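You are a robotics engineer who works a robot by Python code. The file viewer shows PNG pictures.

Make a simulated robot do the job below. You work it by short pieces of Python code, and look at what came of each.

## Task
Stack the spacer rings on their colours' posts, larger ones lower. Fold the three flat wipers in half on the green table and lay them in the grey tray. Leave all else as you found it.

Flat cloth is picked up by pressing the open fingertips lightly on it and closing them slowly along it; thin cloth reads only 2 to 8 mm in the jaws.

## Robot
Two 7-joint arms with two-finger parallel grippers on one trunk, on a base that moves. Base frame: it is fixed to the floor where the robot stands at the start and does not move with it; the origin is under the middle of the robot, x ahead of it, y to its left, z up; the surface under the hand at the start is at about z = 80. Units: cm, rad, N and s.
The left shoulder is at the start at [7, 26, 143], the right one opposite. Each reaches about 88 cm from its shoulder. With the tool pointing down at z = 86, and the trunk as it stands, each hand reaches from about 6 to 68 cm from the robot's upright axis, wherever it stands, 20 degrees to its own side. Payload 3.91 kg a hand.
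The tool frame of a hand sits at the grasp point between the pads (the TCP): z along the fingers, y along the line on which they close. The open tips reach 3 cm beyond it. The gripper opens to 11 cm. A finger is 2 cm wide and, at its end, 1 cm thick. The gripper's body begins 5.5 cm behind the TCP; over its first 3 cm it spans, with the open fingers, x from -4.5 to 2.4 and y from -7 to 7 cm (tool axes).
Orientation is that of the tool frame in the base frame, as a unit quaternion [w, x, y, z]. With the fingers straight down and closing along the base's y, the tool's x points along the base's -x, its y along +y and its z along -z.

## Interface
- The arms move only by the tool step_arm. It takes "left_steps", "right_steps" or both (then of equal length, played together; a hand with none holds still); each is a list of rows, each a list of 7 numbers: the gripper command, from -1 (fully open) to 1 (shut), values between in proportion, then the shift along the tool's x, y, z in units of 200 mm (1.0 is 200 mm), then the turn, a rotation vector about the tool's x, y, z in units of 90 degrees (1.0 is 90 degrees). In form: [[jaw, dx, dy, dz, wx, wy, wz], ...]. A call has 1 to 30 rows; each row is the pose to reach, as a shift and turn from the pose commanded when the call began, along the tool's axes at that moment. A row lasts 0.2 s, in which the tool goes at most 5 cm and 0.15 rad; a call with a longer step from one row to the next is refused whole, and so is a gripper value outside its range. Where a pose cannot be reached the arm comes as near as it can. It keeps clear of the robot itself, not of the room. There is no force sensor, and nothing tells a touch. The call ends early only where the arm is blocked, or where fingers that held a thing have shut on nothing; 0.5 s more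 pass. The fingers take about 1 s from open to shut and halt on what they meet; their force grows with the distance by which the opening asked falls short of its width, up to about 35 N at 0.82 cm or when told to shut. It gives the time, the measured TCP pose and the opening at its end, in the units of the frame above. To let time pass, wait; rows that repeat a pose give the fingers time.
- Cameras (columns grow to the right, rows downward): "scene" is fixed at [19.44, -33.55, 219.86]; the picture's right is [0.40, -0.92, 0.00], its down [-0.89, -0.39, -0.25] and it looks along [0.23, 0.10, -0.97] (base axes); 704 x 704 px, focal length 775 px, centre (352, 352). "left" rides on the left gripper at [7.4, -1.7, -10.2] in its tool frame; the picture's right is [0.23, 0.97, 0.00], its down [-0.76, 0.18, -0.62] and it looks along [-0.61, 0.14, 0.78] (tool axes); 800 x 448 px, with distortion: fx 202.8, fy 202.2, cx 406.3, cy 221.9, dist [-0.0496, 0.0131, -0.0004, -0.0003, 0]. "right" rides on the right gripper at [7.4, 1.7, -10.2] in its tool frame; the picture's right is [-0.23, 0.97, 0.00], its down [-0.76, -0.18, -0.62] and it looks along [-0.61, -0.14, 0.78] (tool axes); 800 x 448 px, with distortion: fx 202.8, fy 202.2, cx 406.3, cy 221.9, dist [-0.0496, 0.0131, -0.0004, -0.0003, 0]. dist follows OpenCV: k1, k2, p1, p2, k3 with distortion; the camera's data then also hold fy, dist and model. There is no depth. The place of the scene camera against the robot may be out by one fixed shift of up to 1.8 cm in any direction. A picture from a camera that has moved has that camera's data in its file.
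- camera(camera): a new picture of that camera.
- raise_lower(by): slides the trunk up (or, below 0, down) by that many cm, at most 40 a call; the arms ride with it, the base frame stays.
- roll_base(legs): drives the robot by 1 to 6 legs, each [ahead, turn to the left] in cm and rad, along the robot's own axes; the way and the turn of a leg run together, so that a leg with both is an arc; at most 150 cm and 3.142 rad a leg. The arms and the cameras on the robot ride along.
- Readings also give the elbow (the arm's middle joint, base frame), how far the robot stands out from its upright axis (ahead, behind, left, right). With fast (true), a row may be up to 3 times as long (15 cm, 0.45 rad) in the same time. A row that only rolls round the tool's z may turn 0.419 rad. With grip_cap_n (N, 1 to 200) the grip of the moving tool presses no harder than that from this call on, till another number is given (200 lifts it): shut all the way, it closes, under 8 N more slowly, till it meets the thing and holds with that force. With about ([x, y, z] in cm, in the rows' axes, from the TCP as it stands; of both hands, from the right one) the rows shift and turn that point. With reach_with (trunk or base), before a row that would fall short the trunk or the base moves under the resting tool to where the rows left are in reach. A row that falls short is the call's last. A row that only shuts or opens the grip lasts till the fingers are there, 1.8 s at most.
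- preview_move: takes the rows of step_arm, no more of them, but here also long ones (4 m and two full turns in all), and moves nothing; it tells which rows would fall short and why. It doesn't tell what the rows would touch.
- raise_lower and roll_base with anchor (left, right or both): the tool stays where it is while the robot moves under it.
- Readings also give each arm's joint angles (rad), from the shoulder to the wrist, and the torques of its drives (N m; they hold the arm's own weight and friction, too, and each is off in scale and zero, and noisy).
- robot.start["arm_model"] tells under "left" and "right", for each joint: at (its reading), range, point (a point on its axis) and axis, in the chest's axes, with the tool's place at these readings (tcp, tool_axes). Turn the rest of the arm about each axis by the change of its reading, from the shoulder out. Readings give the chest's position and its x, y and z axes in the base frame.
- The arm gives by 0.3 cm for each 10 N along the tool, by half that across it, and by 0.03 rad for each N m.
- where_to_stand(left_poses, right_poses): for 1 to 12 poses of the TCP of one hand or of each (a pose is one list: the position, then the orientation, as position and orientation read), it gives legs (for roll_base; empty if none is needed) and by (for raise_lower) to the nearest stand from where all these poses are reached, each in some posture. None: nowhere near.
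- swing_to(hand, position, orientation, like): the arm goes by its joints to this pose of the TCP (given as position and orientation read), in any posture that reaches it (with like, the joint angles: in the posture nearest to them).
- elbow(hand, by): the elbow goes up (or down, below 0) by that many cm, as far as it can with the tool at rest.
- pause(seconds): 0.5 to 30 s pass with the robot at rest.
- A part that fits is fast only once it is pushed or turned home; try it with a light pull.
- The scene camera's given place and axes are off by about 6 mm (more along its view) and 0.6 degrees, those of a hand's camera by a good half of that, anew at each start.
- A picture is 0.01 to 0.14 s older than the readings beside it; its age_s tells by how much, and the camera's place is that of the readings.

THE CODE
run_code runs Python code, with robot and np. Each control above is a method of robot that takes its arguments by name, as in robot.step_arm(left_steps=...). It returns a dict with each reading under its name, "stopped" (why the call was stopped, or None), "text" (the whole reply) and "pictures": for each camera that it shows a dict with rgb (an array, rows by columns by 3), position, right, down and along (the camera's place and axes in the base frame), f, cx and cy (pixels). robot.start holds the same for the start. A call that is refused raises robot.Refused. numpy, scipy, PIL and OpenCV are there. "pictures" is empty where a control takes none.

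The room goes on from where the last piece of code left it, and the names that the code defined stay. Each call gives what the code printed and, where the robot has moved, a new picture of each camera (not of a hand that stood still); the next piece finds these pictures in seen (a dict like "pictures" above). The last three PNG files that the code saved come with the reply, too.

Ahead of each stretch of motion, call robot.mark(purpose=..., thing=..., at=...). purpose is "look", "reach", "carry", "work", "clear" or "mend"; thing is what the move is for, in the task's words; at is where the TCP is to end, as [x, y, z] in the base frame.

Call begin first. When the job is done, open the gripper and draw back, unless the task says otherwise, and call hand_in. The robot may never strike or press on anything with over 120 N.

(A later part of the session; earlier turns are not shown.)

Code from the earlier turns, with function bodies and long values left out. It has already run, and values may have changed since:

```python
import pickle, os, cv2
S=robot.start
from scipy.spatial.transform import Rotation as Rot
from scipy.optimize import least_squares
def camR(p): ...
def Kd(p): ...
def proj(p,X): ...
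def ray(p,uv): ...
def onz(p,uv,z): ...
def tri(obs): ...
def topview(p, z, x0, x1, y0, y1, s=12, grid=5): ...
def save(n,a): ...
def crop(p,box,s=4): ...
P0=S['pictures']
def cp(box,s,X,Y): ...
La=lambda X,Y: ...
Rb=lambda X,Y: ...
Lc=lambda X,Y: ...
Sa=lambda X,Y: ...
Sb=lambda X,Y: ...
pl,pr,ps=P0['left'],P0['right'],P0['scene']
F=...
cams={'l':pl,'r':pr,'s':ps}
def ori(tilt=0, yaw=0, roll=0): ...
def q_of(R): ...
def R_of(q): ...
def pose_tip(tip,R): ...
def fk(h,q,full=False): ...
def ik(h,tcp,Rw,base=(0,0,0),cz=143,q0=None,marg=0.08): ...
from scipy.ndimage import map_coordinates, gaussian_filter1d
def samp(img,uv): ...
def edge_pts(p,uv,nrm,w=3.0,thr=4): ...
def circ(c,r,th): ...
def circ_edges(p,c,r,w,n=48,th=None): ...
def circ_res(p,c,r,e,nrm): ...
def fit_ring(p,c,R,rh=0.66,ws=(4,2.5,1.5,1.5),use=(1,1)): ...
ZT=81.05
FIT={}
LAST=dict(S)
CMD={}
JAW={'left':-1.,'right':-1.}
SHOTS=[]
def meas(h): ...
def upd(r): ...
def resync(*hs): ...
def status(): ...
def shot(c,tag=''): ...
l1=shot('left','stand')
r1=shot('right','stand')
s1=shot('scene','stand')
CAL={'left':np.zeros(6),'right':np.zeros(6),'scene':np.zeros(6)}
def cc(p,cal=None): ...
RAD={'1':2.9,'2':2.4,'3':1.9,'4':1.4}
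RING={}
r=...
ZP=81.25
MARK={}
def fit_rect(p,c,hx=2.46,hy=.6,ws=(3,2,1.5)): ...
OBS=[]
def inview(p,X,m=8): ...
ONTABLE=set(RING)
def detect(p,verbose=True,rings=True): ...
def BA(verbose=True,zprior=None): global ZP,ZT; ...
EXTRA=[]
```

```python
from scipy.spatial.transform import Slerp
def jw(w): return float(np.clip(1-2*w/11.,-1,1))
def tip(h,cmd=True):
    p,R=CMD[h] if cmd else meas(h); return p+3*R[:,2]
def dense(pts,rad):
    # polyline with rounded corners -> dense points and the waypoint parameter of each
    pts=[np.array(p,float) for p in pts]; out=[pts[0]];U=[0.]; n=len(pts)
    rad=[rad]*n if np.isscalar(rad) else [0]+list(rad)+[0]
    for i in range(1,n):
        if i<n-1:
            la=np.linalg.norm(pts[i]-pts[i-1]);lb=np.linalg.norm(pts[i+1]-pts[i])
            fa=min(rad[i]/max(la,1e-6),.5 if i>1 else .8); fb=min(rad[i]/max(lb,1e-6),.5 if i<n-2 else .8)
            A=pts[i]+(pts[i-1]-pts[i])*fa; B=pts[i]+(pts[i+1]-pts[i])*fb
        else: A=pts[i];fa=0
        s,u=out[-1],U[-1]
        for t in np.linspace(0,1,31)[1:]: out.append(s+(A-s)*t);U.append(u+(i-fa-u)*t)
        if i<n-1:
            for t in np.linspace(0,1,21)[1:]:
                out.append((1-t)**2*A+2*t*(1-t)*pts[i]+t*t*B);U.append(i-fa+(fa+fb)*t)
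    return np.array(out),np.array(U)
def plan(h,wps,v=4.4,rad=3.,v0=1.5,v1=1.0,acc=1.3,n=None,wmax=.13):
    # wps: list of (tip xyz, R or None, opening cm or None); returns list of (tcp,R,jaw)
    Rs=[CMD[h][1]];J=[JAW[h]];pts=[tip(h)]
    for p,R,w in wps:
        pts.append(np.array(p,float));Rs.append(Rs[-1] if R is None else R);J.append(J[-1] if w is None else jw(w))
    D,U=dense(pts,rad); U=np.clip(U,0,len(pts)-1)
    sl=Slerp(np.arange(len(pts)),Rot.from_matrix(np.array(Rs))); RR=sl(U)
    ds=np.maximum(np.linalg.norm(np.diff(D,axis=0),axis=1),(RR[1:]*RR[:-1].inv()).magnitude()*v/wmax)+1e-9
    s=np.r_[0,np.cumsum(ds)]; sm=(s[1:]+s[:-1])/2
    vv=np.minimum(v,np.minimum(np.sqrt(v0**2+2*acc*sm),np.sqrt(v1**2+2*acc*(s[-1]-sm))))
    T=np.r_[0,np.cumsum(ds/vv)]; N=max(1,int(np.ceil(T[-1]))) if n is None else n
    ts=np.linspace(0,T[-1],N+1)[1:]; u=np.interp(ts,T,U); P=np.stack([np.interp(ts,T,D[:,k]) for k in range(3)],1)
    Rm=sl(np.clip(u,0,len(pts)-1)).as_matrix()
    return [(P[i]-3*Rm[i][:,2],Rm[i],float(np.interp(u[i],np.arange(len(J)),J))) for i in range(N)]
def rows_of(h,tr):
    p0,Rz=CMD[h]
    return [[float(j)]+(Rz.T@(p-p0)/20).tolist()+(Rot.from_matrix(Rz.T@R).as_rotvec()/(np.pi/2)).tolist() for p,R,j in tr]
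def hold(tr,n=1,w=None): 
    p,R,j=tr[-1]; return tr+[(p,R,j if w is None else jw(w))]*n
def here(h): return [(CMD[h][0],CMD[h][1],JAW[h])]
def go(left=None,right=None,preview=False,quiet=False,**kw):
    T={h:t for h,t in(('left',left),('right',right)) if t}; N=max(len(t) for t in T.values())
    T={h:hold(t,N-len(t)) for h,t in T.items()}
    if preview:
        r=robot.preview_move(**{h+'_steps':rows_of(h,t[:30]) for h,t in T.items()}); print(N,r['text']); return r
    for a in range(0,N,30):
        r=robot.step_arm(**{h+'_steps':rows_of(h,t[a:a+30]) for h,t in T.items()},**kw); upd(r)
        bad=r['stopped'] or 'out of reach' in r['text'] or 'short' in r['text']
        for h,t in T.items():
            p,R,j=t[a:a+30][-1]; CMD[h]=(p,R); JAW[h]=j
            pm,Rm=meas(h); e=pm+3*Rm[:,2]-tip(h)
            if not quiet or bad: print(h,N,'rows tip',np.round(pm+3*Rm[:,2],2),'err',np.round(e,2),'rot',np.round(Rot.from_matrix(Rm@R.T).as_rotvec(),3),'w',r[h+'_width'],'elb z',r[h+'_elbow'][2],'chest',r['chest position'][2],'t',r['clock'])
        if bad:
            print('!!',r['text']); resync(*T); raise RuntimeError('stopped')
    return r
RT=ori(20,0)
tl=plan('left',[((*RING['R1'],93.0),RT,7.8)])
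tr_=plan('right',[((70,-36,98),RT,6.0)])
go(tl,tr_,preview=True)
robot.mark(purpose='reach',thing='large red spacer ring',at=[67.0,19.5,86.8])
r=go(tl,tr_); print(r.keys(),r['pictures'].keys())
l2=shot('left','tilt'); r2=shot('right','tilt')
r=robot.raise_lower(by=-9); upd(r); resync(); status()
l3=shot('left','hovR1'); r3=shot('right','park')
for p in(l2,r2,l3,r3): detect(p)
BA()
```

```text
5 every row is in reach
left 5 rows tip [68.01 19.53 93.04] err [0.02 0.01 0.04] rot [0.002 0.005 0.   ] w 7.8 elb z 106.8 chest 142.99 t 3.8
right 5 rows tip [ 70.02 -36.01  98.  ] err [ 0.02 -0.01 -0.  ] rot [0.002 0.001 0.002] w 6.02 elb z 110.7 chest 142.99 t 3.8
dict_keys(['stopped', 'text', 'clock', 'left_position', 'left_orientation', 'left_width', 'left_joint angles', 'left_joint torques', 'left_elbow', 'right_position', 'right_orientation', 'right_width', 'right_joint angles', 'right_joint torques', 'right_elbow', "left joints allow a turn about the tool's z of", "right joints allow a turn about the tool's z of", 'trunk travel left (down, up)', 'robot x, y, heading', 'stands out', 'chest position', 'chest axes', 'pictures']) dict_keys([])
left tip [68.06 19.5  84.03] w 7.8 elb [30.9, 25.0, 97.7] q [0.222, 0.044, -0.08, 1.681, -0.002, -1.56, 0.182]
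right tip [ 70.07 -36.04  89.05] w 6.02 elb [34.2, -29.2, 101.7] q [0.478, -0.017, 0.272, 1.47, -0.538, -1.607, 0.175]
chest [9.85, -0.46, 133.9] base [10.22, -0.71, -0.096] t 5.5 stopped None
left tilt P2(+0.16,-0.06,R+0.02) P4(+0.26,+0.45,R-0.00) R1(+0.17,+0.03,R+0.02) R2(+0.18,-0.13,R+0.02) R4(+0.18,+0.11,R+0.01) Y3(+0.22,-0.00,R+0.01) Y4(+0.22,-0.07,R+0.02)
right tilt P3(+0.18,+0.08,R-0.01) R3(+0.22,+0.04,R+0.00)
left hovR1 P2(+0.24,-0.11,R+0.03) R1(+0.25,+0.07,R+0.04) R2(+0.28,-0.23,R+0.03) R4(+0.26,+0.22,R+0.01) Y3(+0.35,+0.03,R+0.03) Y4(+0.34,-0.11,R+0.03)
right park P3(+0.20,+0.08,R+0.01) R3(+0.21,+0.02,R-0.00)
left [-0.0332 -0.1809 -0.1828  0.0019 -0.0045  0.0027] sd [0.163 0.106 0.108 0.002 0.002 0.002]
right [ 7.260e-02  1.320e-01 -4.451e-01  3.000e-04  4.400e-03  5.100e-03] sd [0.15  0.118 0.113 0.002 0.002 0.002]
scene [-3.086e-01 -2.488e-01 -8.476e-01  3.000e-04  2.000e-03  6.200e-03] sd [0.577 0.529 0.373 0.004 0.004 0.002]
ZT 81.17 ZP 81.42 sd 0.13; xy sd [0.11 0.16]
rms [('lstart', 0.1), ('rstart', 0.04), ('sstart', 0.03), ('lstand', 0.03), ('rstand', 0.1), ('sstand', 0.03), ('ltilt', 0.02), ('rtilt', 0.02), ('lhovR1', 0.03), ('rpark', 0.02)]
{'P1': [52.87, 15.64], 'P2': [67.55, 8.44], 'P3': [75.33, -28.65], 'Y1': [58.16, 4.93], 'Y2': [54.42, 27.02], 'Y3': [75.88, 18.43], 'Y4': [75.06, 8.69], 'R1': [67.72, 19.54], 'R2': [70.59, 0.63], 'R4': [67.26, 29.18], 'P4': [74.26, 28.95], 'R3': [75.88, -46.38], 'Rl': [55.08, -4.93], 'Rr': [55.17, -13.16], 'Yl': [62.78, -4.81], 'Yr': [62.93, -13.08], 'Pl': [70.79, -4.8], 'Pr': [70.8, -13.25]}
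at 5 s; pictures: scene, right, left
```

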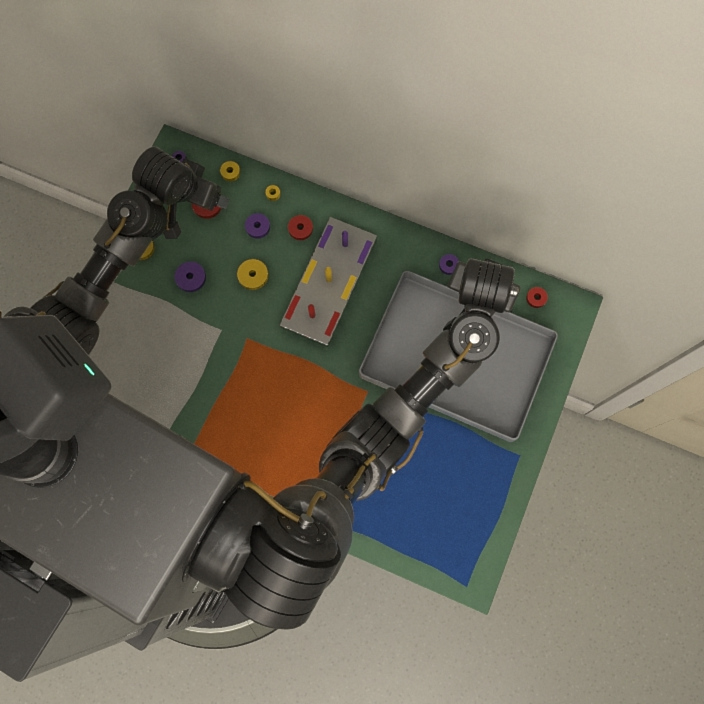

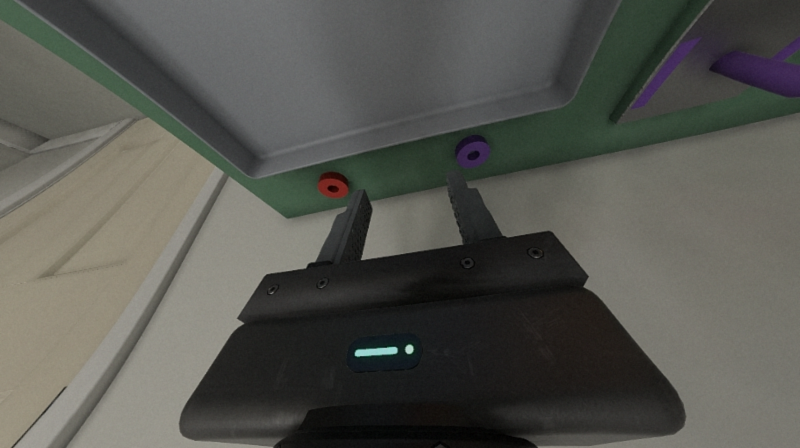

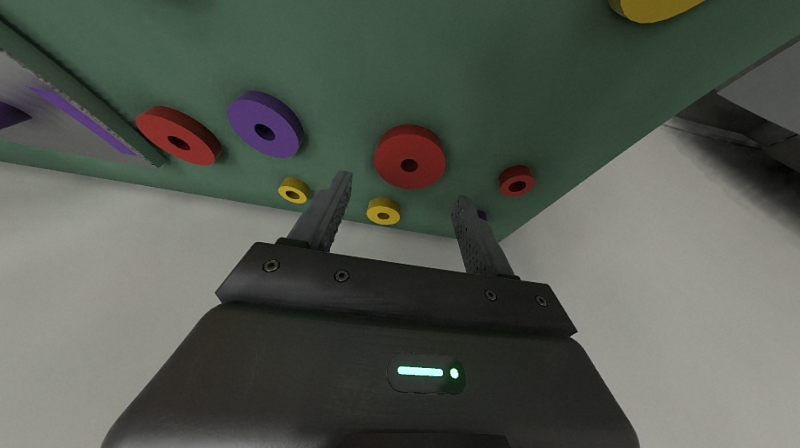

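```python
def overlay(p,box,s,curves):
    im=np.ascontiguousarray(crop(p,box,s)); q=cc(p)
    for X,col in curves:
        uv=(proj(q,X)+.5-np.array(box[:2]))*s-.5
        cv2.polylines(im,[np.round(uv*16).astype(np.int32)],False,col,1,cv2.LINE_AA,4)
    return im
def fingers(p):
    out=[]
    for sg in(-1,1):
        y=sg*p['w']/2
        X=np.array([[1,y,0],[1,y,3],[-1,y,3],[-1,y,0]]); out.append((p['tcp']+X@p['Rt'].T,(0,255,255)))
        X=np.array([[1,y,3],[1,y+sg,3],[1,y+sg,2]]); out.append((p['tcp']+X@p['Rt'].T,(255,255,0)))
    return out
TH=np.linspace(0,2*np.pi,60)
# thickness from the lower rim
for p,k in[(l3,'R1'),(l3,'P2'),(l3,'R2'),(l3,'R4'),(l3,'Y3'),(r3,'P3'),(r3,'R3'),(pr,'Y1')]:
    q=cc(p); r=fit_ring(q,np.r_[RING[k],ZT],RAD[k[1]],.68); a=np.arctan2(*(q['position'][:2]-r['c'][:2])[::-1]); z=ZT-1.2
    for w in(3,1.5):
        e,n=circ_edges(q,np.r_[r['c'][:2],z],r['R'],w,th=a+np.linspace(-1,1,25))
        z=least_squares(lambda z:circ_res(q,np.r_[r['c'][:2],z],r['R'],e,n),[z],loss='cauchy',f_scale=.4).x[0]
    print(k,'R %.3f rh %.3f thick %.3f'%(r['R'],r['rh'],ZT-z))
save('a.png',overlay(l3,(300,110,520,270),6,fingers(l3)+[(circ(np.r_[RING['R1'],z],2.9,TH),(255,255,255)) for z in(ZT,ZT-1.2)]))
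save('b.png',overlay(r3,(300,130,520,270),6,fingers(r3)))
save('c.png',overlay(l1,(270,140,530,270),6,fingers(l1)))
```

```text
R1 R 2.893 rh 0.696 thick 1.180
P2 R 2.397 rh 0.699 thick 1.199
R2 R 2.401 rh 0.693 thick 1.196
R4 R 1.393 rh 0.698 thick 1.201
Y3 R 1.902 rh 0.681 thick 1.174
P3 R 1.893 rh 0.686 thick 1.170
R3 R 1.887 rh 0.678 thick 1.167
Y1 R 2.888 rh 0.692 thick 1.191
at 5 s; pictures: a.png, b.png, c.png
```

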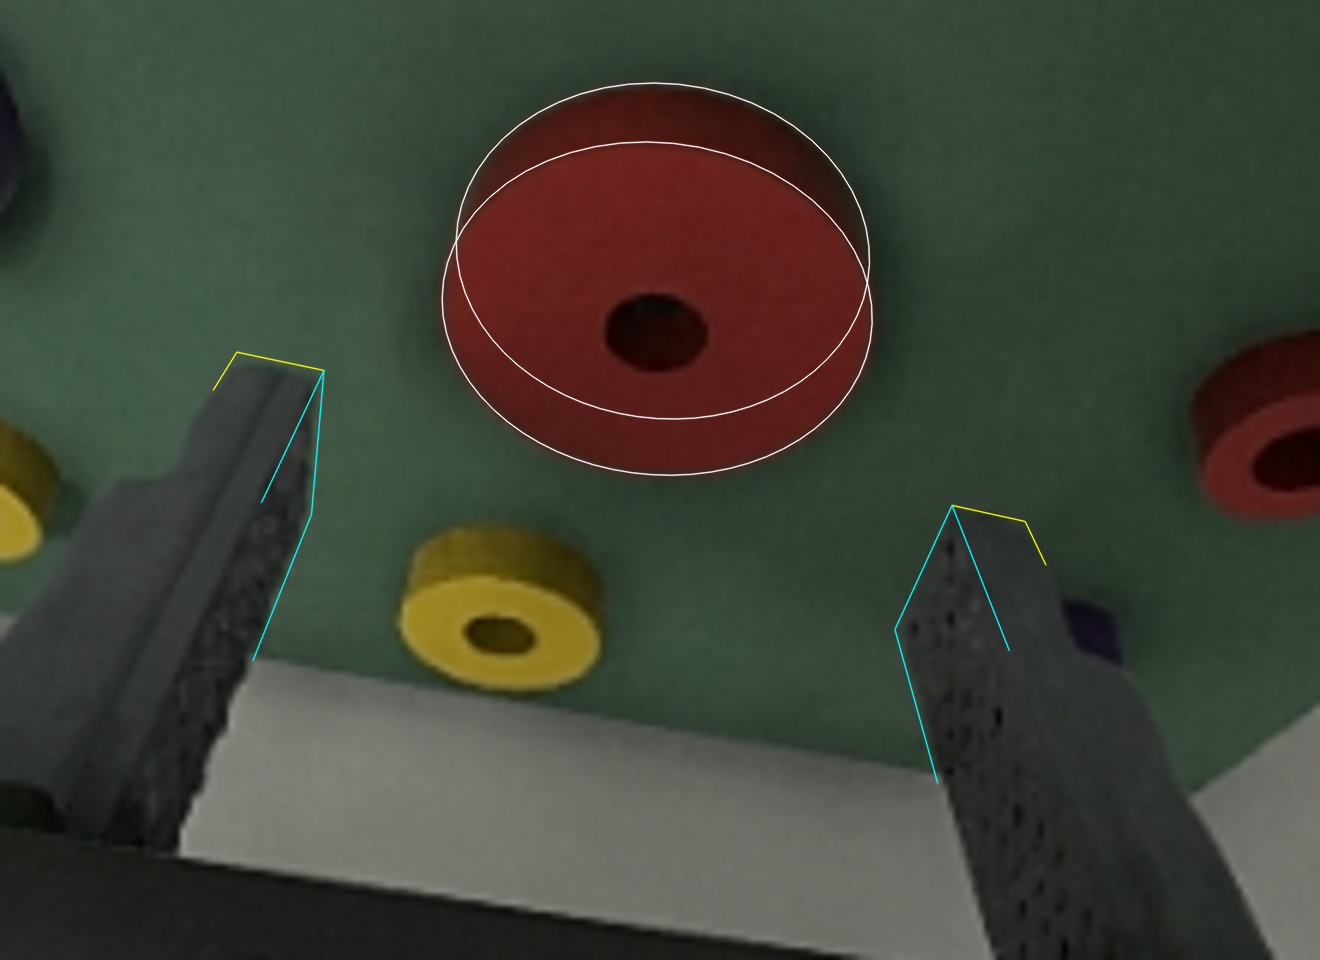

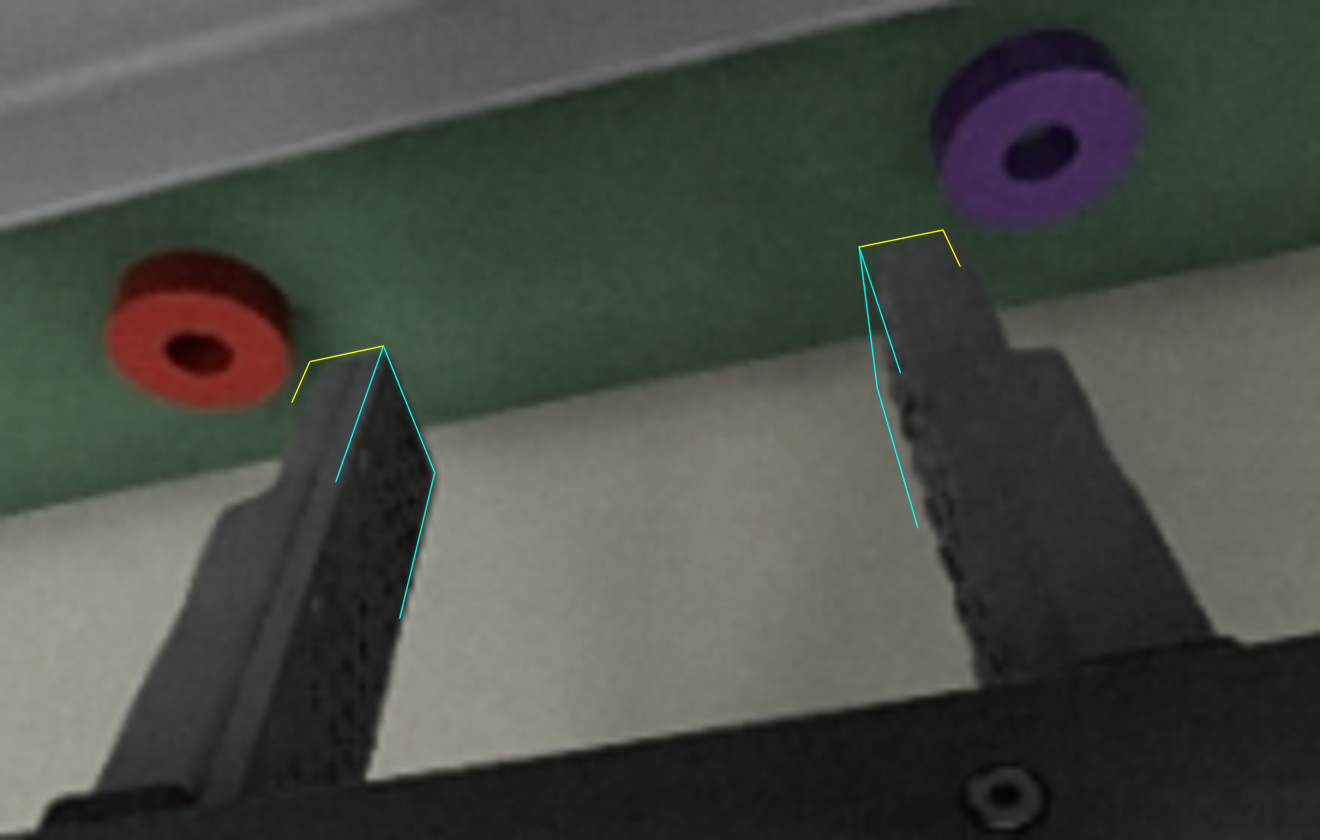

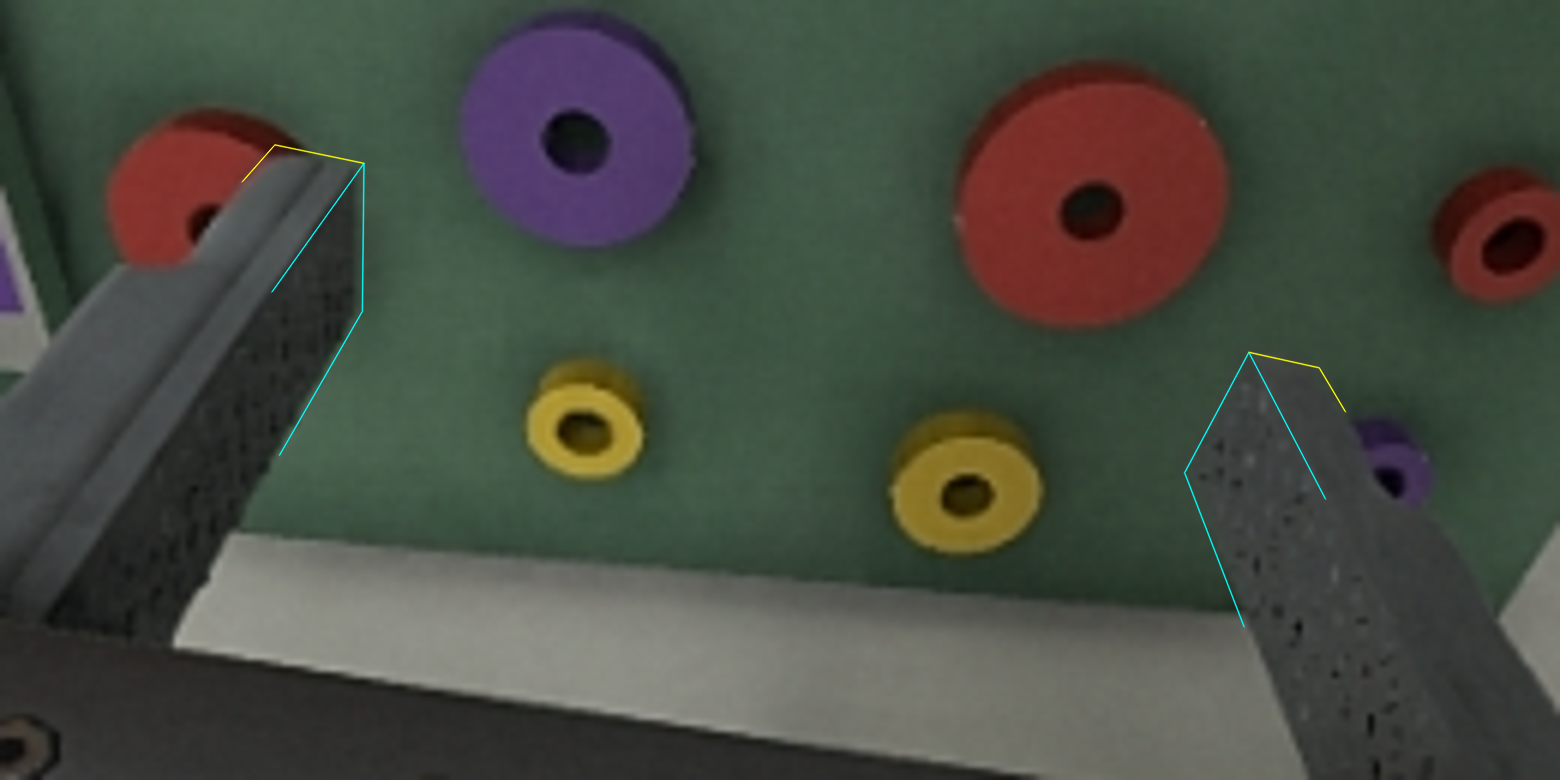

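```python
FO=[(l3,-1,cp((300,110),6,320,375)),(l3,1,cp((300,110),6,953,510)),(l1,-1,cp((270,140),6,360,167)),(l1,1,cp((270,140),6,1251,357)),
    (r3,-1,cp((300,130),6,381,351)),(r3,1,cp((300,130),6,872,251))]
def fing_res(x):
    o=[]
    for p,sg,uv in FO:
        c=x[:6] if p['cam']=='left' else x[6:12]
        o.append((proj(cc(p,c),p['tcp']+p['Rt']@[1,sg*p['w']/2,3])[0]-uv)/.7)
    return np.concatenate(o)
EXTRA=[fing_res]
BA()
POST={'R':np.array([55.05,-9.05]),'Y':np.array([62.85,-8.95]),'P':np.array([70.65,-8.85])}
def post_sil(q,c,r,zs):
    d=c-q['position'][:2]; L=np.linalg.norm(d); d=d/L; n=np.array([-d[1],d[0]]); s=r/L
    return [np.c_[np.tile(c+r*(sg*n*np.sqrt(1-s*s)-d*s),(len(zs),1)),zs] for sg in(-1,1)]
def fit_post(ims,c,z0=81.7,z1=86.0,r=.55):
    x=np.r_[c,r]; zs=np.linspace(z0,z1,24)
    for w in(4,2,1.5):
        E=[]
        for p in ims:
            q=cc(p)
            for i,X in enumerate(post_sil(q,x[:2],x[2],zs)):
                uv=proj(q,X); t=proj(q,X+[0,0,.05])-uv; t/=np.linalg.norm(t,axis=1,keepdims=True); n=np.stack([t[:,1],-t[:,0]],1)
                e,ok,_=edge_pts(q,uv,n,w); E.append((q,i,e,n,ok))
        def f(x,sp=False):
            o=[((e-proj(q,post_sil(q,x[:2],x[2],zs)[i]))*n).sum(1)[ok] for q,i,e,n,ok in E]
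            return o if sp else np.concatenate(o)
        x=least_squares(f,x,loss='cauchy',f_scale=.4).x
    return x,[round(float(np.median(o)),2) if len(o) else None for o in f(x,True)]
for k,ims in(('R',[pl,pr]),('Y',[pl,pr,l1,r1]),('P',[pl,l1,r1,r2])):
    x,e=fit_post(ims,POST[k]); print(k,np.round(x,3),e); POST[k]=x[:2]
for k in('redtip','yeltip'):
    print(k,tri([(cc(cams[c]),F[k][c]) for c in 'lr']))
def postc(k,r=.55): return [(circ(np.r_[POST[k],z],rr,TH),(255,255,255)) for z,rr in((ZP,r),(86.4,r),(87.4,.3))]
save('a.png',overlay(l1,(110,70,290,220),8,postc('Y')+postc('P')))
save('b.png',overlay(r1,(600,20,760,180),8,postc('Y')+postc('P')))
```

```text
left [-0.0211 -0.2521 -0.0976  0.002  -0.0045  0.0026] sd [0.033 0.04  0.06  0.002 0.001 0.001]
right [ 1.170e-02  6.430e-02 -3.371e-01  2.000e-04  4.200e-03  4.800e-03] sd [0.05  0.048 0.082 0.002 0.002 0.001]
scene [-0.2501 -0.1619 -0.8852 -0.      0.0021  0.0062] sd [0.566 0.511 0.213 0.003 0.004 0.001]
ZT 81.03 ZP 81.28 sd 0.07; xy sd [0.05 0.04]
rms [('lstart', 0.1), ('rstart', 0.04), ('sstart', 0.03), ('lstand', 0.03), ('rstand', 0.11), ('sstand', 0.03), ('ltilt', 0.02), ('rtilt', 0.03), ('lhovR1', 0.03), ('rpark', 0.03)]
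{'P1': [52.88, 15.65], 'P2': [67.58, 8.44], 'P3': [75.37, -28.7], 'Y1': [58.18, 4.92], 'Y2': [54.44, 27.05], 'Y3': [75.92, 18.44], 'Y4': [75.11, 8.69], 'R1': [67.75, 19.55], 'R2': [70.63, 0.62], 'R4': [67.29, 29.22], 'P4': [74.31, 28.98], 'R3': [75.92, -46.45], 'Rl': [55.1, -4.95], 'Rr': [55.18, -13.19], 'Yl': [62.81, -4.83], 'Yr': [62.96, -13.12], 'Pl': [70.79, -4.8], 'Pr': [70.8, -13.25]}
R [55.139 -9.043  0.579] [-0.0, -0.0, 0.0, -0.03]
Y [62.921 -8.95   0.591] [0.11, 0.01, -0.01, -0.17, -0.09, 0.06, 0.11, 0.08]
P [70.761 -8.91   0.583] [0.11, -0.06, -0.05, -0.05, 0.8, 0.84, -0.19, -0.13]
redtip (array([55.13463025, -9.07314031, 87.17948344]), [array([-0.2, -0.4]), array([0. , 0.4])])
yeltip (array([62.92185088, -8.95890806, 87.16986366]), [array([ 0. , -0.3]), array([0.1, 0.3])])
at 5 s; pictures: a.png, b.png
```

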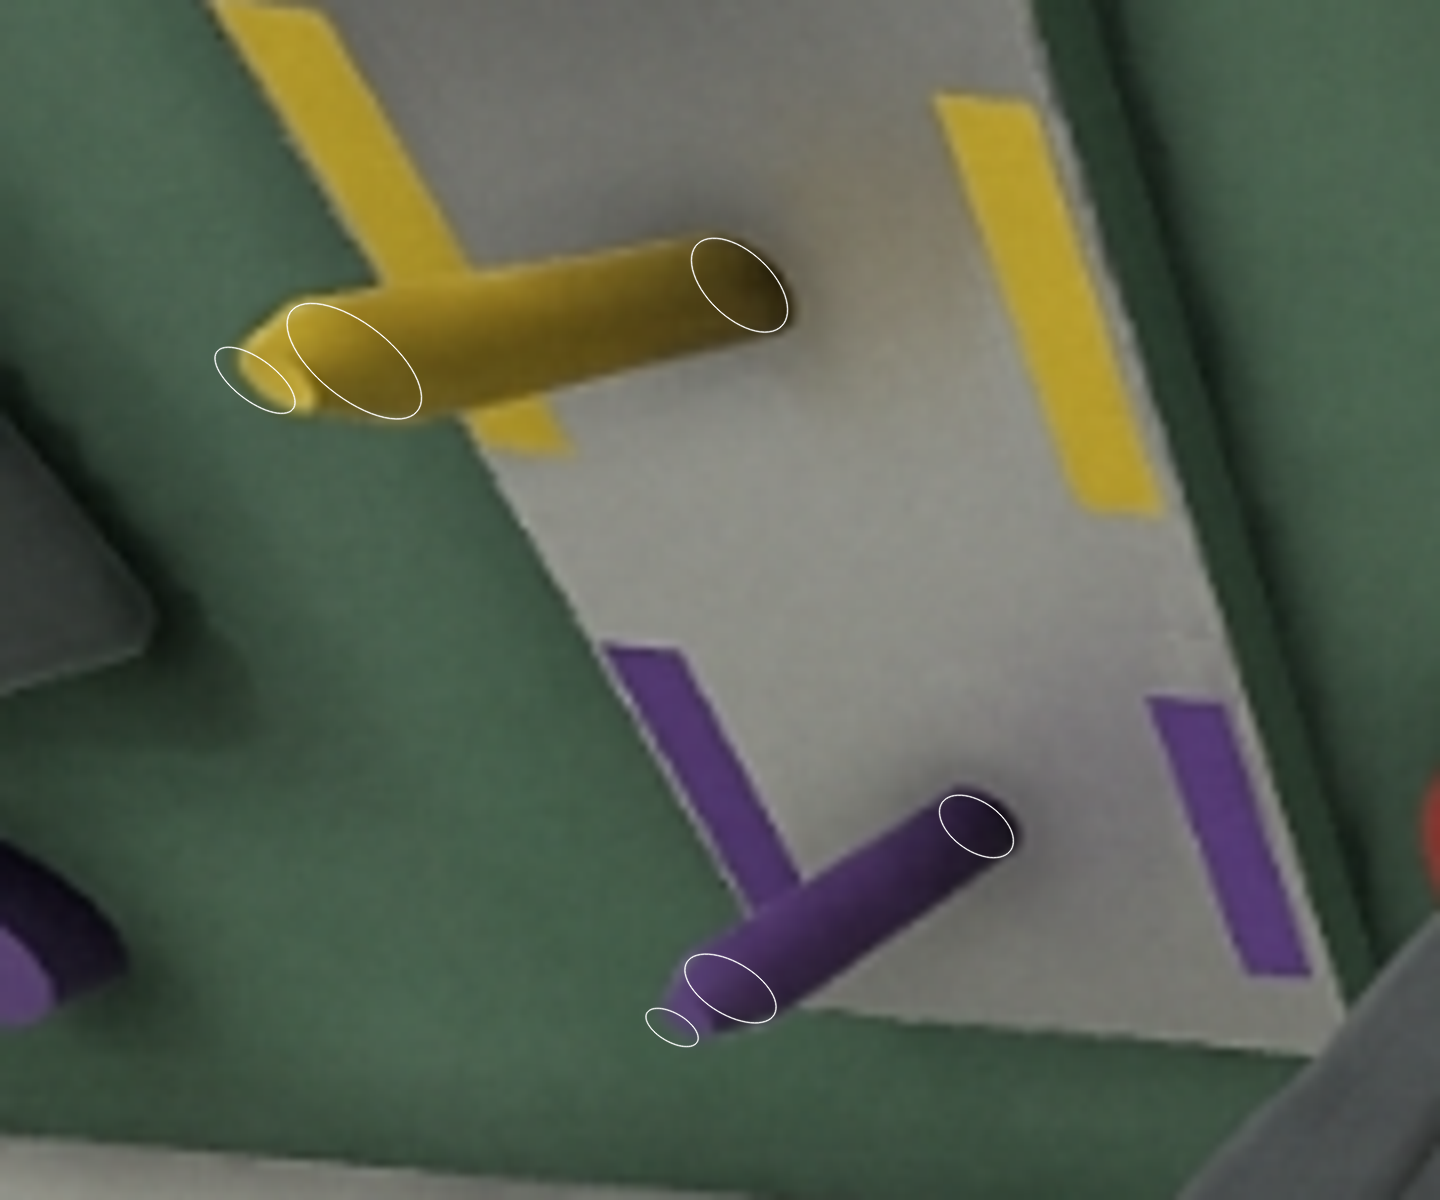

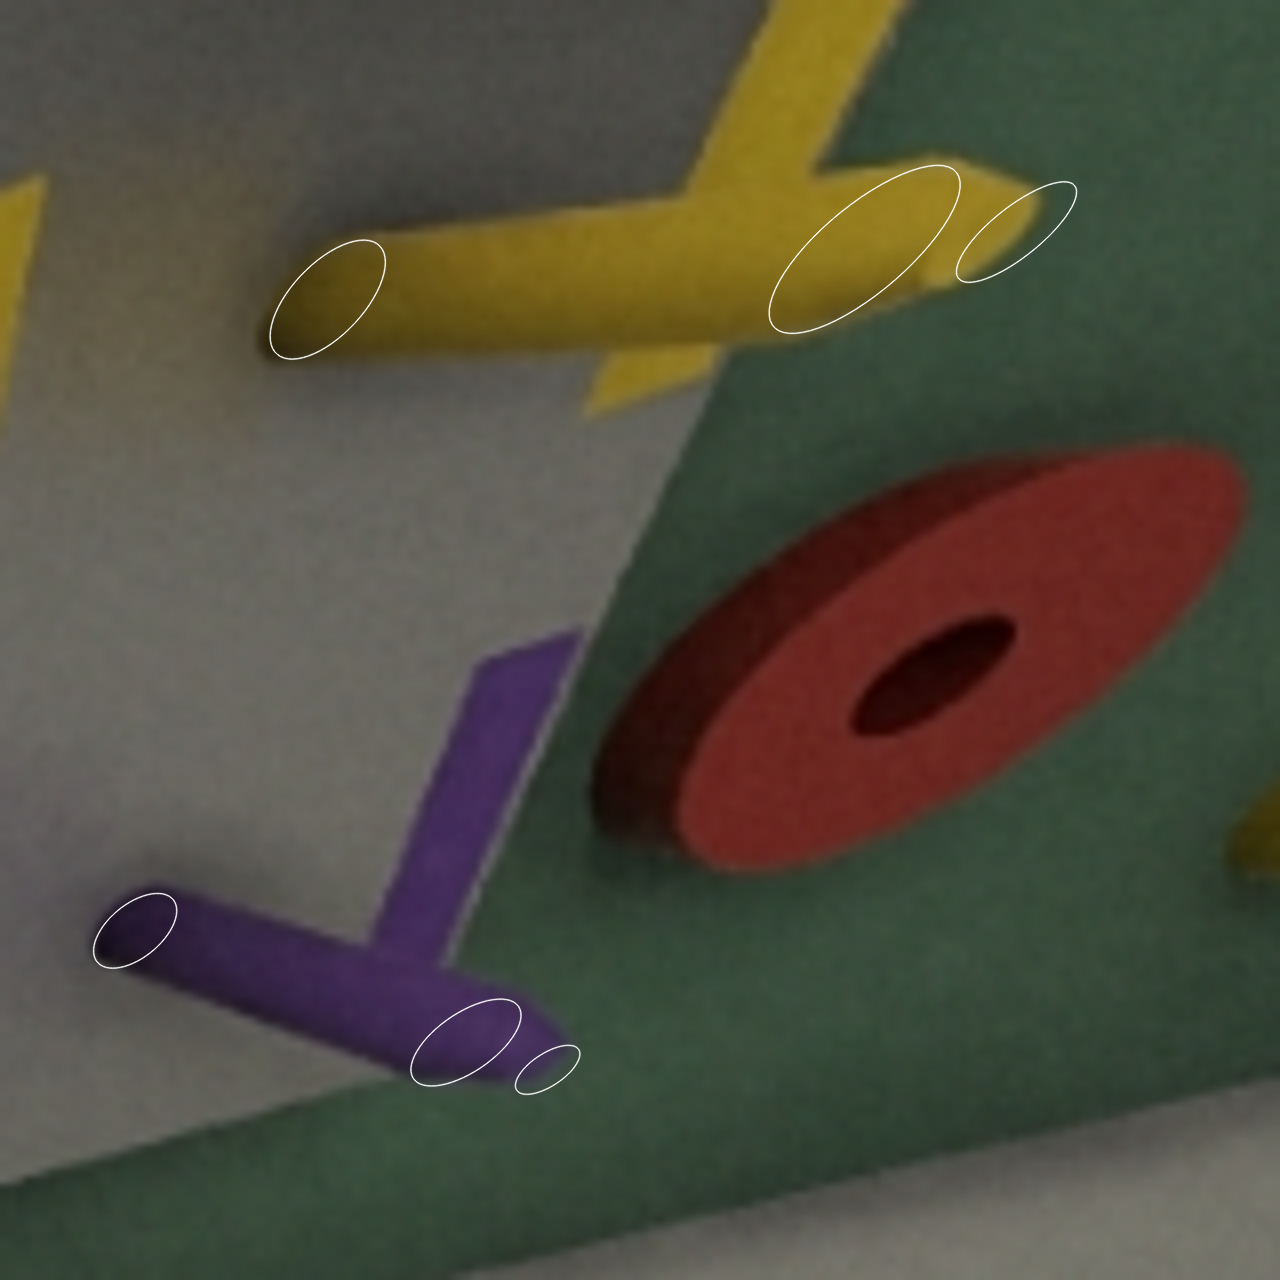

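```python
ZG=80.36; DX=0.3
HELD={}
def ring_in_hand(p,k,guess):
    # 5-dof fit of the top face (outer rim + hole), guess: centre of the top face in the base frame
    q=cc(p); x=np.r_[guess,0,0]; x0=x.copy(); R=RAD[k[1]]-.005
    def C(x,r,th): return x[:3]+Rot.from_rotvec([x[3],x[4],0]).apply(np.c_[r*np.cos(th),r*np.sin(th),0*th])
    tho=np.linspace(0,2*np.pi,72,endpoint=False); thh=np.linspace(0,2*np.pi,36,endpoint=False)
    for w in(4,2.5,1.5,1.2):
        E=[]
        for r,th in((R,tho),(.695,thh)):
            uv=proj(q,C(x,r,th)); t=proj(q,C(x,r,th+.01))-uv; t/=np.linalg.norm(t,axis=1,keepdims=True); n=np.stack([t[:,1],-t[:,0]],1)
            e,ok,_=edge_pts(q,uv,n,w); E.append((r,th[ok],e[ok],n[ok]))
        f=lambda x:np.concatenate([((e-proj(q,C(x,r,th)))*n).sum(1) for r,th,e,n in E]+[(x-x0)*[.5,.5,2,3,3]])
        rr=least_squares(f,x,loss='cauchy',f_scale=.3); x=rr.x
    return x,int((np.abs(rr.fun)<.4).sum()),[(C(x,r,TH),(255,255,255)) for r in(R,.695)]
def grab(h,k,pre=(),opening=None):
    op=opening or 2*RAD[k[1]]+1.8; x,y=RING[k]
    robot.mark(purpose='reach',thing=NAME(k),at=[x+DX-1.03,y,ZG+2.82])
    t=plan(h,list(pre)+[((x+DX,y,ZG),RT,op)],v1=.7)
    t=hold(t,1); t=hold(t,1,0)
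    go(**{h:t},grip_cap_n=18)
    ONTABLE.discard(k)
    p=shot(h,'grip'+k); r=fit_ring(cc(p),np.r_[RING[k],ZT],RAD[k[1]],.69)
    off=r['c']-tip(h,False); HELD[h]=(k,off)
    print(k,'width',LAST[h+'_width'],'ring at',np.round(r['c'],2),'R %.2f n %d'%(r['R'],r['n']),'offset from tip',np.round(off,2))
    assert abs(LAST[h+'_width']-2*RAD[k[1]])<.45
    return p
def NAME(k): return {'1':'largest','2':'second largest','3':'third largest','4':'smallest'}[k[1]]+' '+{'R':'red','Y':'yellow','P':'purple'}[k[0]]+' spacer ring'
ZH=89.1   # top face of the ring when it hovers over a post
def carry(h,**kw):
    k,off=HELD[h]; a=tip(h); b=np.r_[POST[k[0]],ZH]-off
    robot.mark(purpose='carry',thing=NAME(k),at=(b-3*RT[:,2]).tolist())
    d=b-a; d[2]=0; L=np.linalg.norm(d); d/=L
    wps=[(a+[0,0,3.5],None,None),(np.r_[(a+d*max(L-11,min(2.,L*.2)))[:2],b[2]+1.3],None,None),(b+[0,0,1.3],None,None),(b,None,None)]
    go(**{h:plan(h,wps,rad=2.5,v1=.7)},**kw)
    return check(h)
def check(h,n='a.png'):
    k,off=HELD[h]; p=shot(h,'over'+k); x,nn,cur=ring_in_hand(p,k,tip(h,False)+off)
    print('ring',np.round(x,3),'n',nn,'minus post',np.round(x[:2]-POST[k[0]],2))
    detect(p)
    save(n,overlay(p,(290,60,530,270),5,cur+postc(k[0],.6)))
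    return p,x
def postc(k,r=.6): return [(circ(np.r_[POST[k],z],rr,TH),(0,255,255)) for z,rr in((ZP-.03,r),(87.2,.33))]
g=grab('left','R1',opening=7.8)
p,x=carry('left')
```

```text
left 5 rows tip [68.05 19.57 80.4 ] err [-0.01  0.02  0.04] rot [-0.001 -0.001  0.006] w 5.74 elb z 97.5 chest 133.9 t 7.9
R1 width 5.74 ring at [67.86 19.59 81.03] R 2.90 n 91 offset from tip [-0.18  0.02  0.62]
left 11 rows tip [55.3  -9.06 88.44] err [-0.02 -0.   -0.03] rot [ 0.    -0.003 -0.002] w 5.68 elb z 100.2 chest 133.89 t 10.6
ring [ 5.5045e+01 -9.0490e+00  8.9029e+01 -9.0000e-03  4.0000e-03] n 90 minus post [-0.09 -0.01]
left overR1 P1(+0.00,-0.11,R-0.03) P2(-0.08,-0.15,R-0.04) P3(-0.03,-0.11,R-0.03) R3(+0.00,-0.18,R-0.01) R4(-0.09,-0.32,R-0.03) Y1(-0.02,-0.07,R-0.01) Y2(-0.00,-0.21,R-0.02) Y3(-0.16,-0.26,R-0.05) Rr(+0.01,-0.08)
at 11 s; pictures: scene, left, a.png
```

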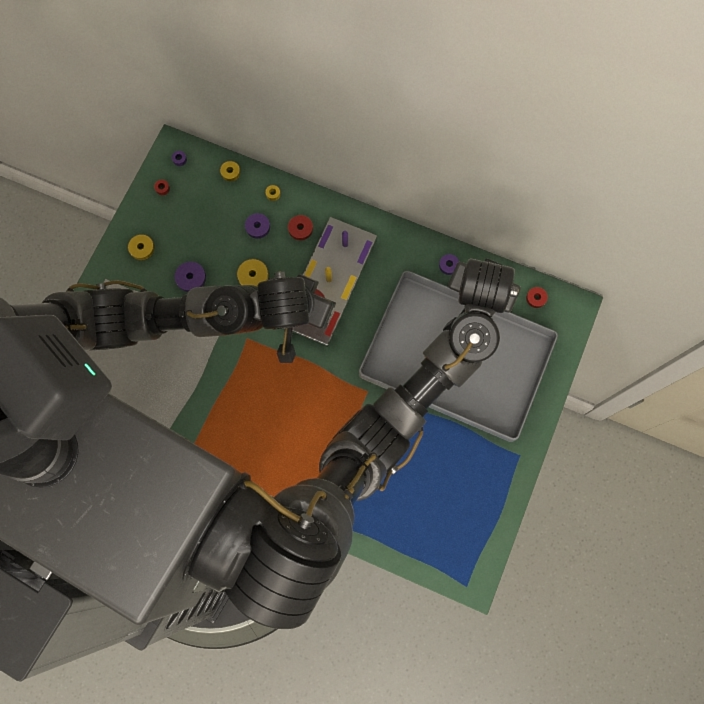

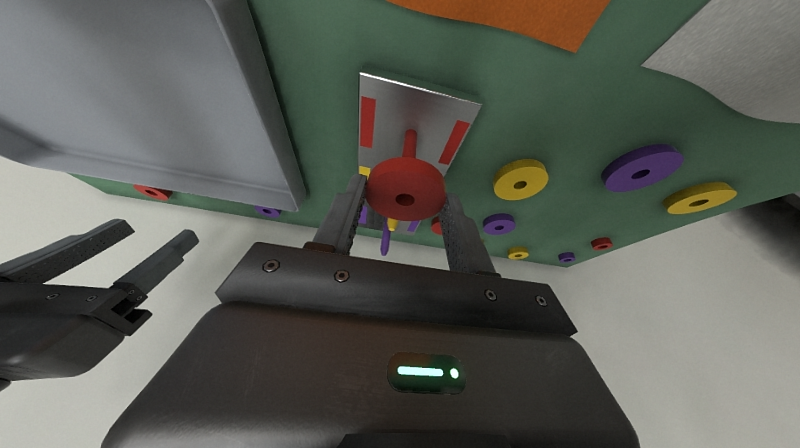

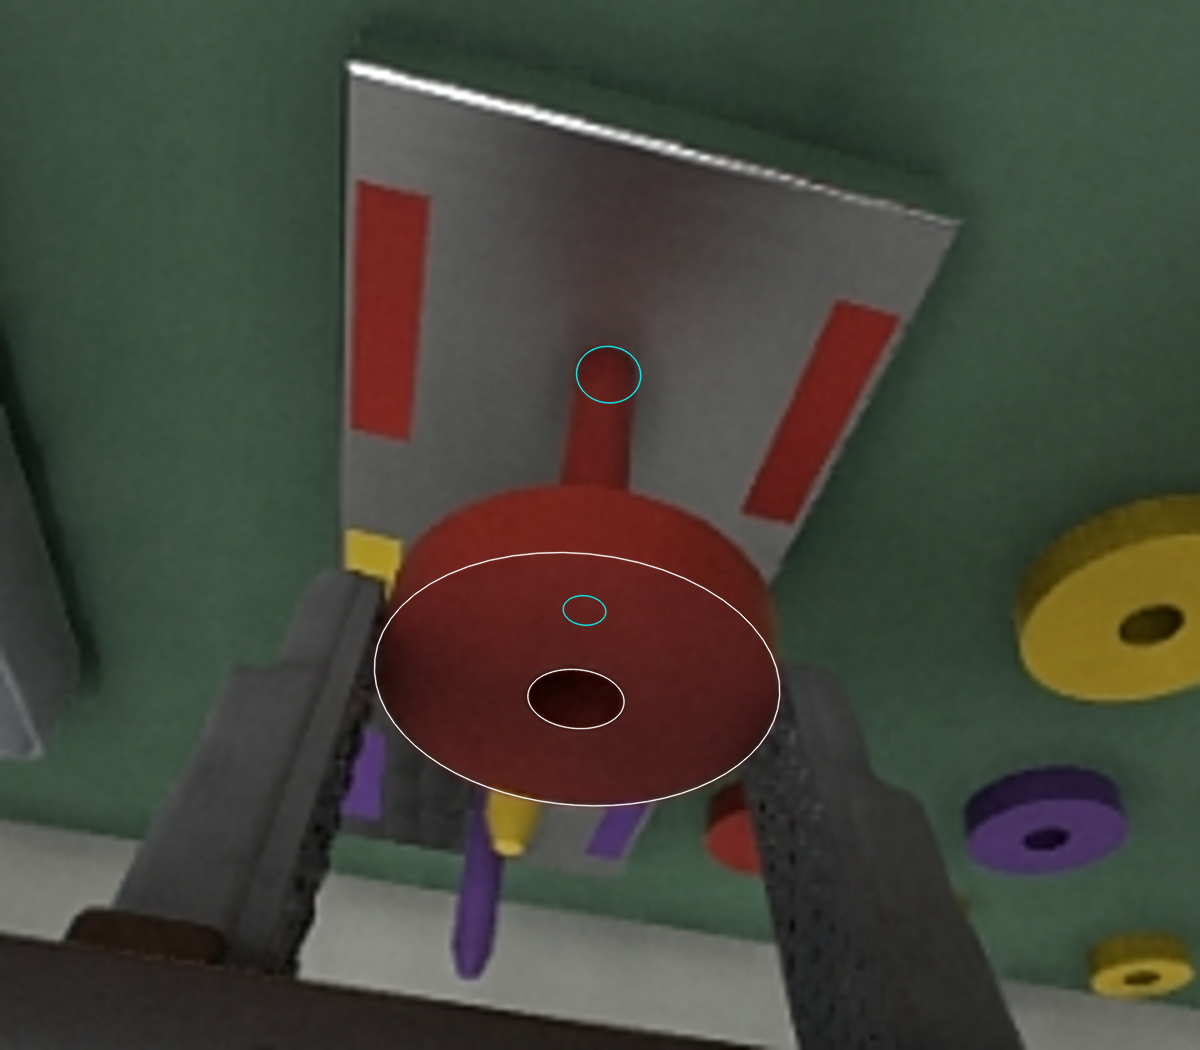

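```python
np.set_printoptions(suppress=True,precision=3,linewidth=160)
for pp in(p,pl,pr,l1,r1):
    for k in MARK:
        if inview(cc(pp),np.r_[MARK[k],ZP]):
            r=fit_rect(cc(pp),np.r_[MARK[k],ZP]); print(pp['cam'],pp['tag'],k,r['x'],r['n'],round(r['med'],2))
```

```text
left overR1 Rl [55.073 -4.915  2.474  0.69   0.006] 36 0.08
left overR1 Rr [ 55.196 -13.271   2.485   0.674   0.012] 36 0.06
left overR1 Yl [62.806 -4.834  2.46   0.6    0.   ] 0 0.0
left overR1 Yr [ 62.966 -13.225   2.503   0.591  -0.024] 18 0.25
left overR1 Pl [70.619 -4.741  2.46   0.704 -0.003] 23 0.07
left overR1 Pr [ 70.544 -13.102   2.684   0.647   0.014] 22 0.21
left start Rl [55.053 -4.91   2.482  0.592  0.009] 36 0.06
left start Rr [ 55.18  -13.075   2.488   0.575   0.016] 29 0.05
left start Yl [62.826 -4.81   2.488  0.594  0.012] 36 0.05
left start Yr [ 62.934 -13.023   2.475   0.628   0.008] 31 0.08
left start Pl [70.46  -4.699  2.331  0.599  0.011] 30 0.06
left start Pr [ 70.68  -12.975   2.463   0.688   0.009] 36 0.06
right start Rl [55.052 -5.048  2.481  0.586  0.015] 29 0.07
right start Rr [ 55.154 -13.224   2.476   0.588   0.014] 36 0.05
right start Yl [62.767 -4.876  2.451  0.649  0.015] 33 0.07
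right start Yr [ 62.93  -13.26    2.487   0.737   0.017] 33 0.08
right start Pl [70.568 -4.722  2.473  0.702  0.013] 36 0.07
right start Pr [ 71.322 -13.29    2.46    0.673  -0.001] 7 0.27
left stand Yl [62.86  -4.83   2.489  0.598  0.012] 36 0.06
left stand Yr [ 62.975 -13.043   2.491   0.633   0.006] 28 0.08
left stand Pl [70.62  -4.721  2.467  0.601  0.01 ] 36 0.06
left stand Pr [ 70.754 -13.001   2.493   0.687   0.01 ] 34 0.07
right stand Yl [62.893 -4.912  2.46   0.616  0.015] 21 0.06
right stand Yr [ 62.957 -13.097   2.495   0.595   0.01 ] 36 0.06
right stand Pl [70.592 -4.723  2.46   0.679  0.015] 28 0.07
right stand Pr [ 70.735 -13.177   2.478   0.77    0.014] 35 0.06
at 11 s; pictures: none, as the robot has not moved
```

```python
def fit_rect(p,c,hx=2.485,hy=.6,ws=(3,2,1.5)):
    x=np.array([c[0],c[1],hx,hy,0.012]); x0=x.copy(); z=c[2]; sg=-1 if c[1]>-9 else 1
    t=np.linspace(-.85,.85,14); t2=np.linspace(-.5,.5,7)
    a=np.r_[t,np.ones(7),-np.ones(7)]; b=np.r_[sg*np.ones(14),t2,t2]
    da=np.r_[np.ones(14),np.zeros(14)]*.01; db=np.r_[np.zeros(14),np.ones(14)]*.01
    def P(x,a,b):
        u=a*x[2];v=b*hy; return np.stack([x[0]+u*np.cos(x[4])-v*np.sin(x[4]),x[1]+u*np.sin(x[4])+v*np.cos(x[4]),np.full(len(a),z)],1)
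    for w in ws:
        uv=proj(p,P(x,a,b)); tt=proj(p,P(x,a+da,b+db))-uv; tt/=np.linalg.norm(tt,axis=1,keepdims=True); n=np.stack([tt[:,1],-tt[:,0]],1)
        e,ok,_=edge_pts(p,uv,n,w)
        f=lambda x:np.r_[(((e-proj(p,P(x,a,b)))*n).sum(1))[ok],(x[2:]-x0[2:])*[8,8,40]]
        r=least_squares(f,x,loss='cauchy',f_scale=.4); x=r.x
    return dict(c=np.r_[x[:2],z],x=x,uv=proj(p,np.r_[x[:2],z])[0],n=int((np.abs(r.fun[:-3])<.4).sum())+7,med=float(np.median(np.abs(r.fun))))
MARK['Pl']=np.array([70.6,-4.72]);MARK['Pr']=np.array([70.73,-13.0]);MARK['Yr']=np.array([62.95,-13.08])
ONTABLE.add('R1')
for pp in [pl,pr,ps,l1,r1,s1,l2,r2,l3,r3]: detect(pp,False)
ONTABLE.discard('R1'); detect(p)
BA()
def selfloc(p):
    # pose correction of this one picture from the marks and rings seen in it
    O=[o for o in OBS if o[0] is p]
    X=np.array([np.r_[RING[o[1]],ZT] if o[1] in RING else np.r_[MARK[o[1]],ZP] for o in O]); uv=np.array([o[2] for o in O])
    c0=CAL[p['cam']]
    if not O: return c0
    r=least_squares(lambda d:np.r_[((proj(cc(p,c0+d),X)-uv)/.15).ravel(),d/np.r_[[.08]*3,[.002]*3]],np.zeros(6),loss='soft_l1')
    return c0+r.x
def offset(h,p,x):
    c=selfloc(p); q0=cc(p); q1=cc(p,c)
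    X=q1['position']+camR(q1).T@camR(q0)@(x[:3]-q0['position'])
    return X
for k,a in(('R','R'),('Y','Y'),('P','P')): print(k,POST[k],(MARK[k+'l']+MARK[k+'r'])/2)
x,nn,cur=ring_in_hand(p,'R1',x[:3]); print(x,offset('left',p,x))
```

```text
left overR1 P1(+0.00,-0.11,R-0.03) P2(-0.08,-0.15,R-0.04) P3(-0.03,-0.11,R-0.03) R3(+0.00,-0.18,R-0.01) R4(-0.09,-0.32,R-0.03) Y1(-0.02,-0.07,R-0.01) Y2(-0.00,-0.21,R-0.02) Y3(-0.16,-0.26,R-0.05) Rl(-0.02,-0.05) Rr(+0.01,-0.01)
left [-0.026 -0.269 -0.118  0.003 -0.005  0.002] sd [0.029 0.031 0.057 0.001 0.001 0.001]
right [ 0.032  0.1   -0.373 -0.001  0.005  0.005] sd [0.044 0.04  0.07  0.001 0.001 0.001]
scene [-0.522 -0.102 -0.885 -0.     0.001  0.005] sd [0.369 0.38  0.182 0.003 0.002 0.001]
ZT 81.04 ZP 81.27 sd 0.06; xy sd [0.05 0.04]
rms [('lstart', 0.05), ('rstart', 0.08), ('sstart', 0.06), ('lstand', 0.05), ('rstand', 0.03), ('sstand', 0.05), ('ltilt', 0.02), ('rtilt', 0.03), ('lhovR1', 0.02), ('rpark', 0.02), ('loverR1', 0.06)]
{'P1': [52.87, 15.66], 'P2': [67.57, 8.44], 'P3': [75.31, -28.71], 'Y1': [58.16, 4.93], 'Y2': [54.44, 27.06], 'Y3': [75.92, 18.43], 'Y4': [75.1, 8.68], 'R1': [67.75, 19.55], 'R2': [70.62, 0.62], 'R4': [67.3, 29.21], 'P4': [74.32, 28.98], 'R3': [75.87, -46.46], 'Rl': [55.08, -4.95], 'Rr': [55.19, -13.17], 'Yl': [62.85, -4.86], 'Yr': [62.98, -13.07], 'Pl': [70.64, -4.76], 'Pr': [70.76, -12.98]}
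R [55.139 -9.043] [55.136 -9.058]
Y [62.921 -8.95 ] [62.914 -8.961]
P [70.761 -8.91 ] [70.698 -8.873]
[55.032 -9.052 89.037 -0.008  0.003] [55.025 -9.025 89.036]
at 11 s; pictures: none, as the robot has not moved
```

```python
for k in 'RYP': POST[k]=(MARK[k+'l']+MARK[k+'r'])/2+[0,.005]
STACK={'R':0,'Y':0,'P':0}
def seat(h,p,x):
    k,off=HELD[h]; X=offset(h,p,x); X2=tip(h,False)+off
    e=POST[k[0]]-(.7*X[:2]+.3*X2[:2]); print('correction',e,'tilt',x[3:])
    assert np.linalg.norm(e)<.45 and np.abs(x[3:]).max()<.08 and abs(X[2]-X2[2])<.3
    assert STACK[k[0]]==int(k[1])-1
    a=tip(h)+np.r_[e,0]; ztop=81.25+1.2*(STACK[k[0]]+1)+.12; b=a+[0,0,ztop-X2[2]]
    robot.mark(purpose='carry',thing=NAME(k),at=(b-3*RT[:,2]).tolist())
    J=JAW[h]
    t=[(a+[0,0,-.35]-3*RT[:,2],RT,J),(a+[0,0,-1.1]-3*RT[:,2],RT,J)]
    n=max(1,int(np.ceil((a[2]-1.1-b[2])/1.4)))
    t+=[(np.r_[a[:2],z]-3*RT[:,2],RT,J) for z in np.linspace(a[2]-1.1,b[2],n+1)[1:]]
    go(**{h:t})
    p=shot(h,'seat'+k); x,nn,cur=ring_in_hand(p,k,tip(h,False)+off)
    print('seated ring',x,nn,'want z %.2f'%ztop)
    save('b.png',overlay(p,(290,60,530,270),4,cur+postc(k[0])))
    err=tip(h,False)-tip(h)
    assert abs(x[2]-ztop)<.3 and np.abs(err).max()<.25
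    robot.mark(purpose='clear',thing=NAME(k),at=(np.r_[b[:2],89]-3*RT[:,2]).tolist())
    go(**{h:hold(here(h),1,2*RAD[k[1]]+1.2)[1:]},quiet=True)
    STACK[k[0]]+=1; del HELD[h]
def exit_wps(h,k):
    # rise off the post, travel to above ring k
    a=tip(h); x,y=RING[k]; op=2*RAD[k[1]]+1.8; b=np.array([x+DX,y,ZG]); d=b-a; d[2]=0; L=np.linalg.norm(d); d/=L
    return [(np.r_[a[:2],90.3],None,None),(np.r_[(a+d*min(9,L*.7))[:2],90.0],None,op),(b+[0,0,4.5],None,op)]
def grab(h,k,pre=(),opening=None,other=None):
    op=opening or 2*RAD[k[1]]+1.8; x,y=RING[k]
    robot.mark(purpose='reach',thing=NAME(k),at=[x+DX-1.03,y,ZG+2.82])
    t=plan(h,list(pre)+[((x+DX,y,ZG),RT,op)],v1=.7,rad=2.2)
    t=hold(t,1); t=hold(t,1,0)
    go(**{h:t},**(other or {}),grip_cap_n=18)
    ONTABLE.discard(k)
    p=shot(h,'grip'+k); r=fit_ring(cc(p),np.r_[RING[k],ZT],RAD[k[1]],.69)
    off=r['c']-tip(h,False); HELD[h]=(k,off)
    print(k,'width',LAST[h+'_width'],'ring at',np.round(r['c'],2),'R %.2f n %d'%(r['R'],r['n']),'offset from tip',np.round(off,2))
    assert abs(LAST[h+'_width']-2*RAD[k[1]])<.45 and np.linalg.norm(off-[-.25,0,.65])<.35
    return p
seat('left',p,x)
grab('left','P1',exit_wps('left','P1'))
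```

```text
correction [ 0.083 -0.022] tilt [-0.008  0.003]
left 6 rows tip [55.39 -9.07 81.92] err [-0.01  0.01 -0.06] rot [ 0.001 -0.003 -0.004] w 5.68 elb z 99.6 chest 133.89 t 12.2
seated ring [55.108 -9.079 82.508 -0.002  0.003] 76 want z 82.57
left 13 rows tip [53.12 15.77 80.4 ] err [-0.05  0.11  0.04] rot [ 0.    -0.005 -0.002] w 5.59 elb z 97.0 chest 133.89 t 16.8
P1 width 5.59 ring at [52.92 15.77 81.04] R 2.90 n 74 offset from tip [-0.2   0.01  0.64]
at 17 s; pictures: scene, left, b.png
```

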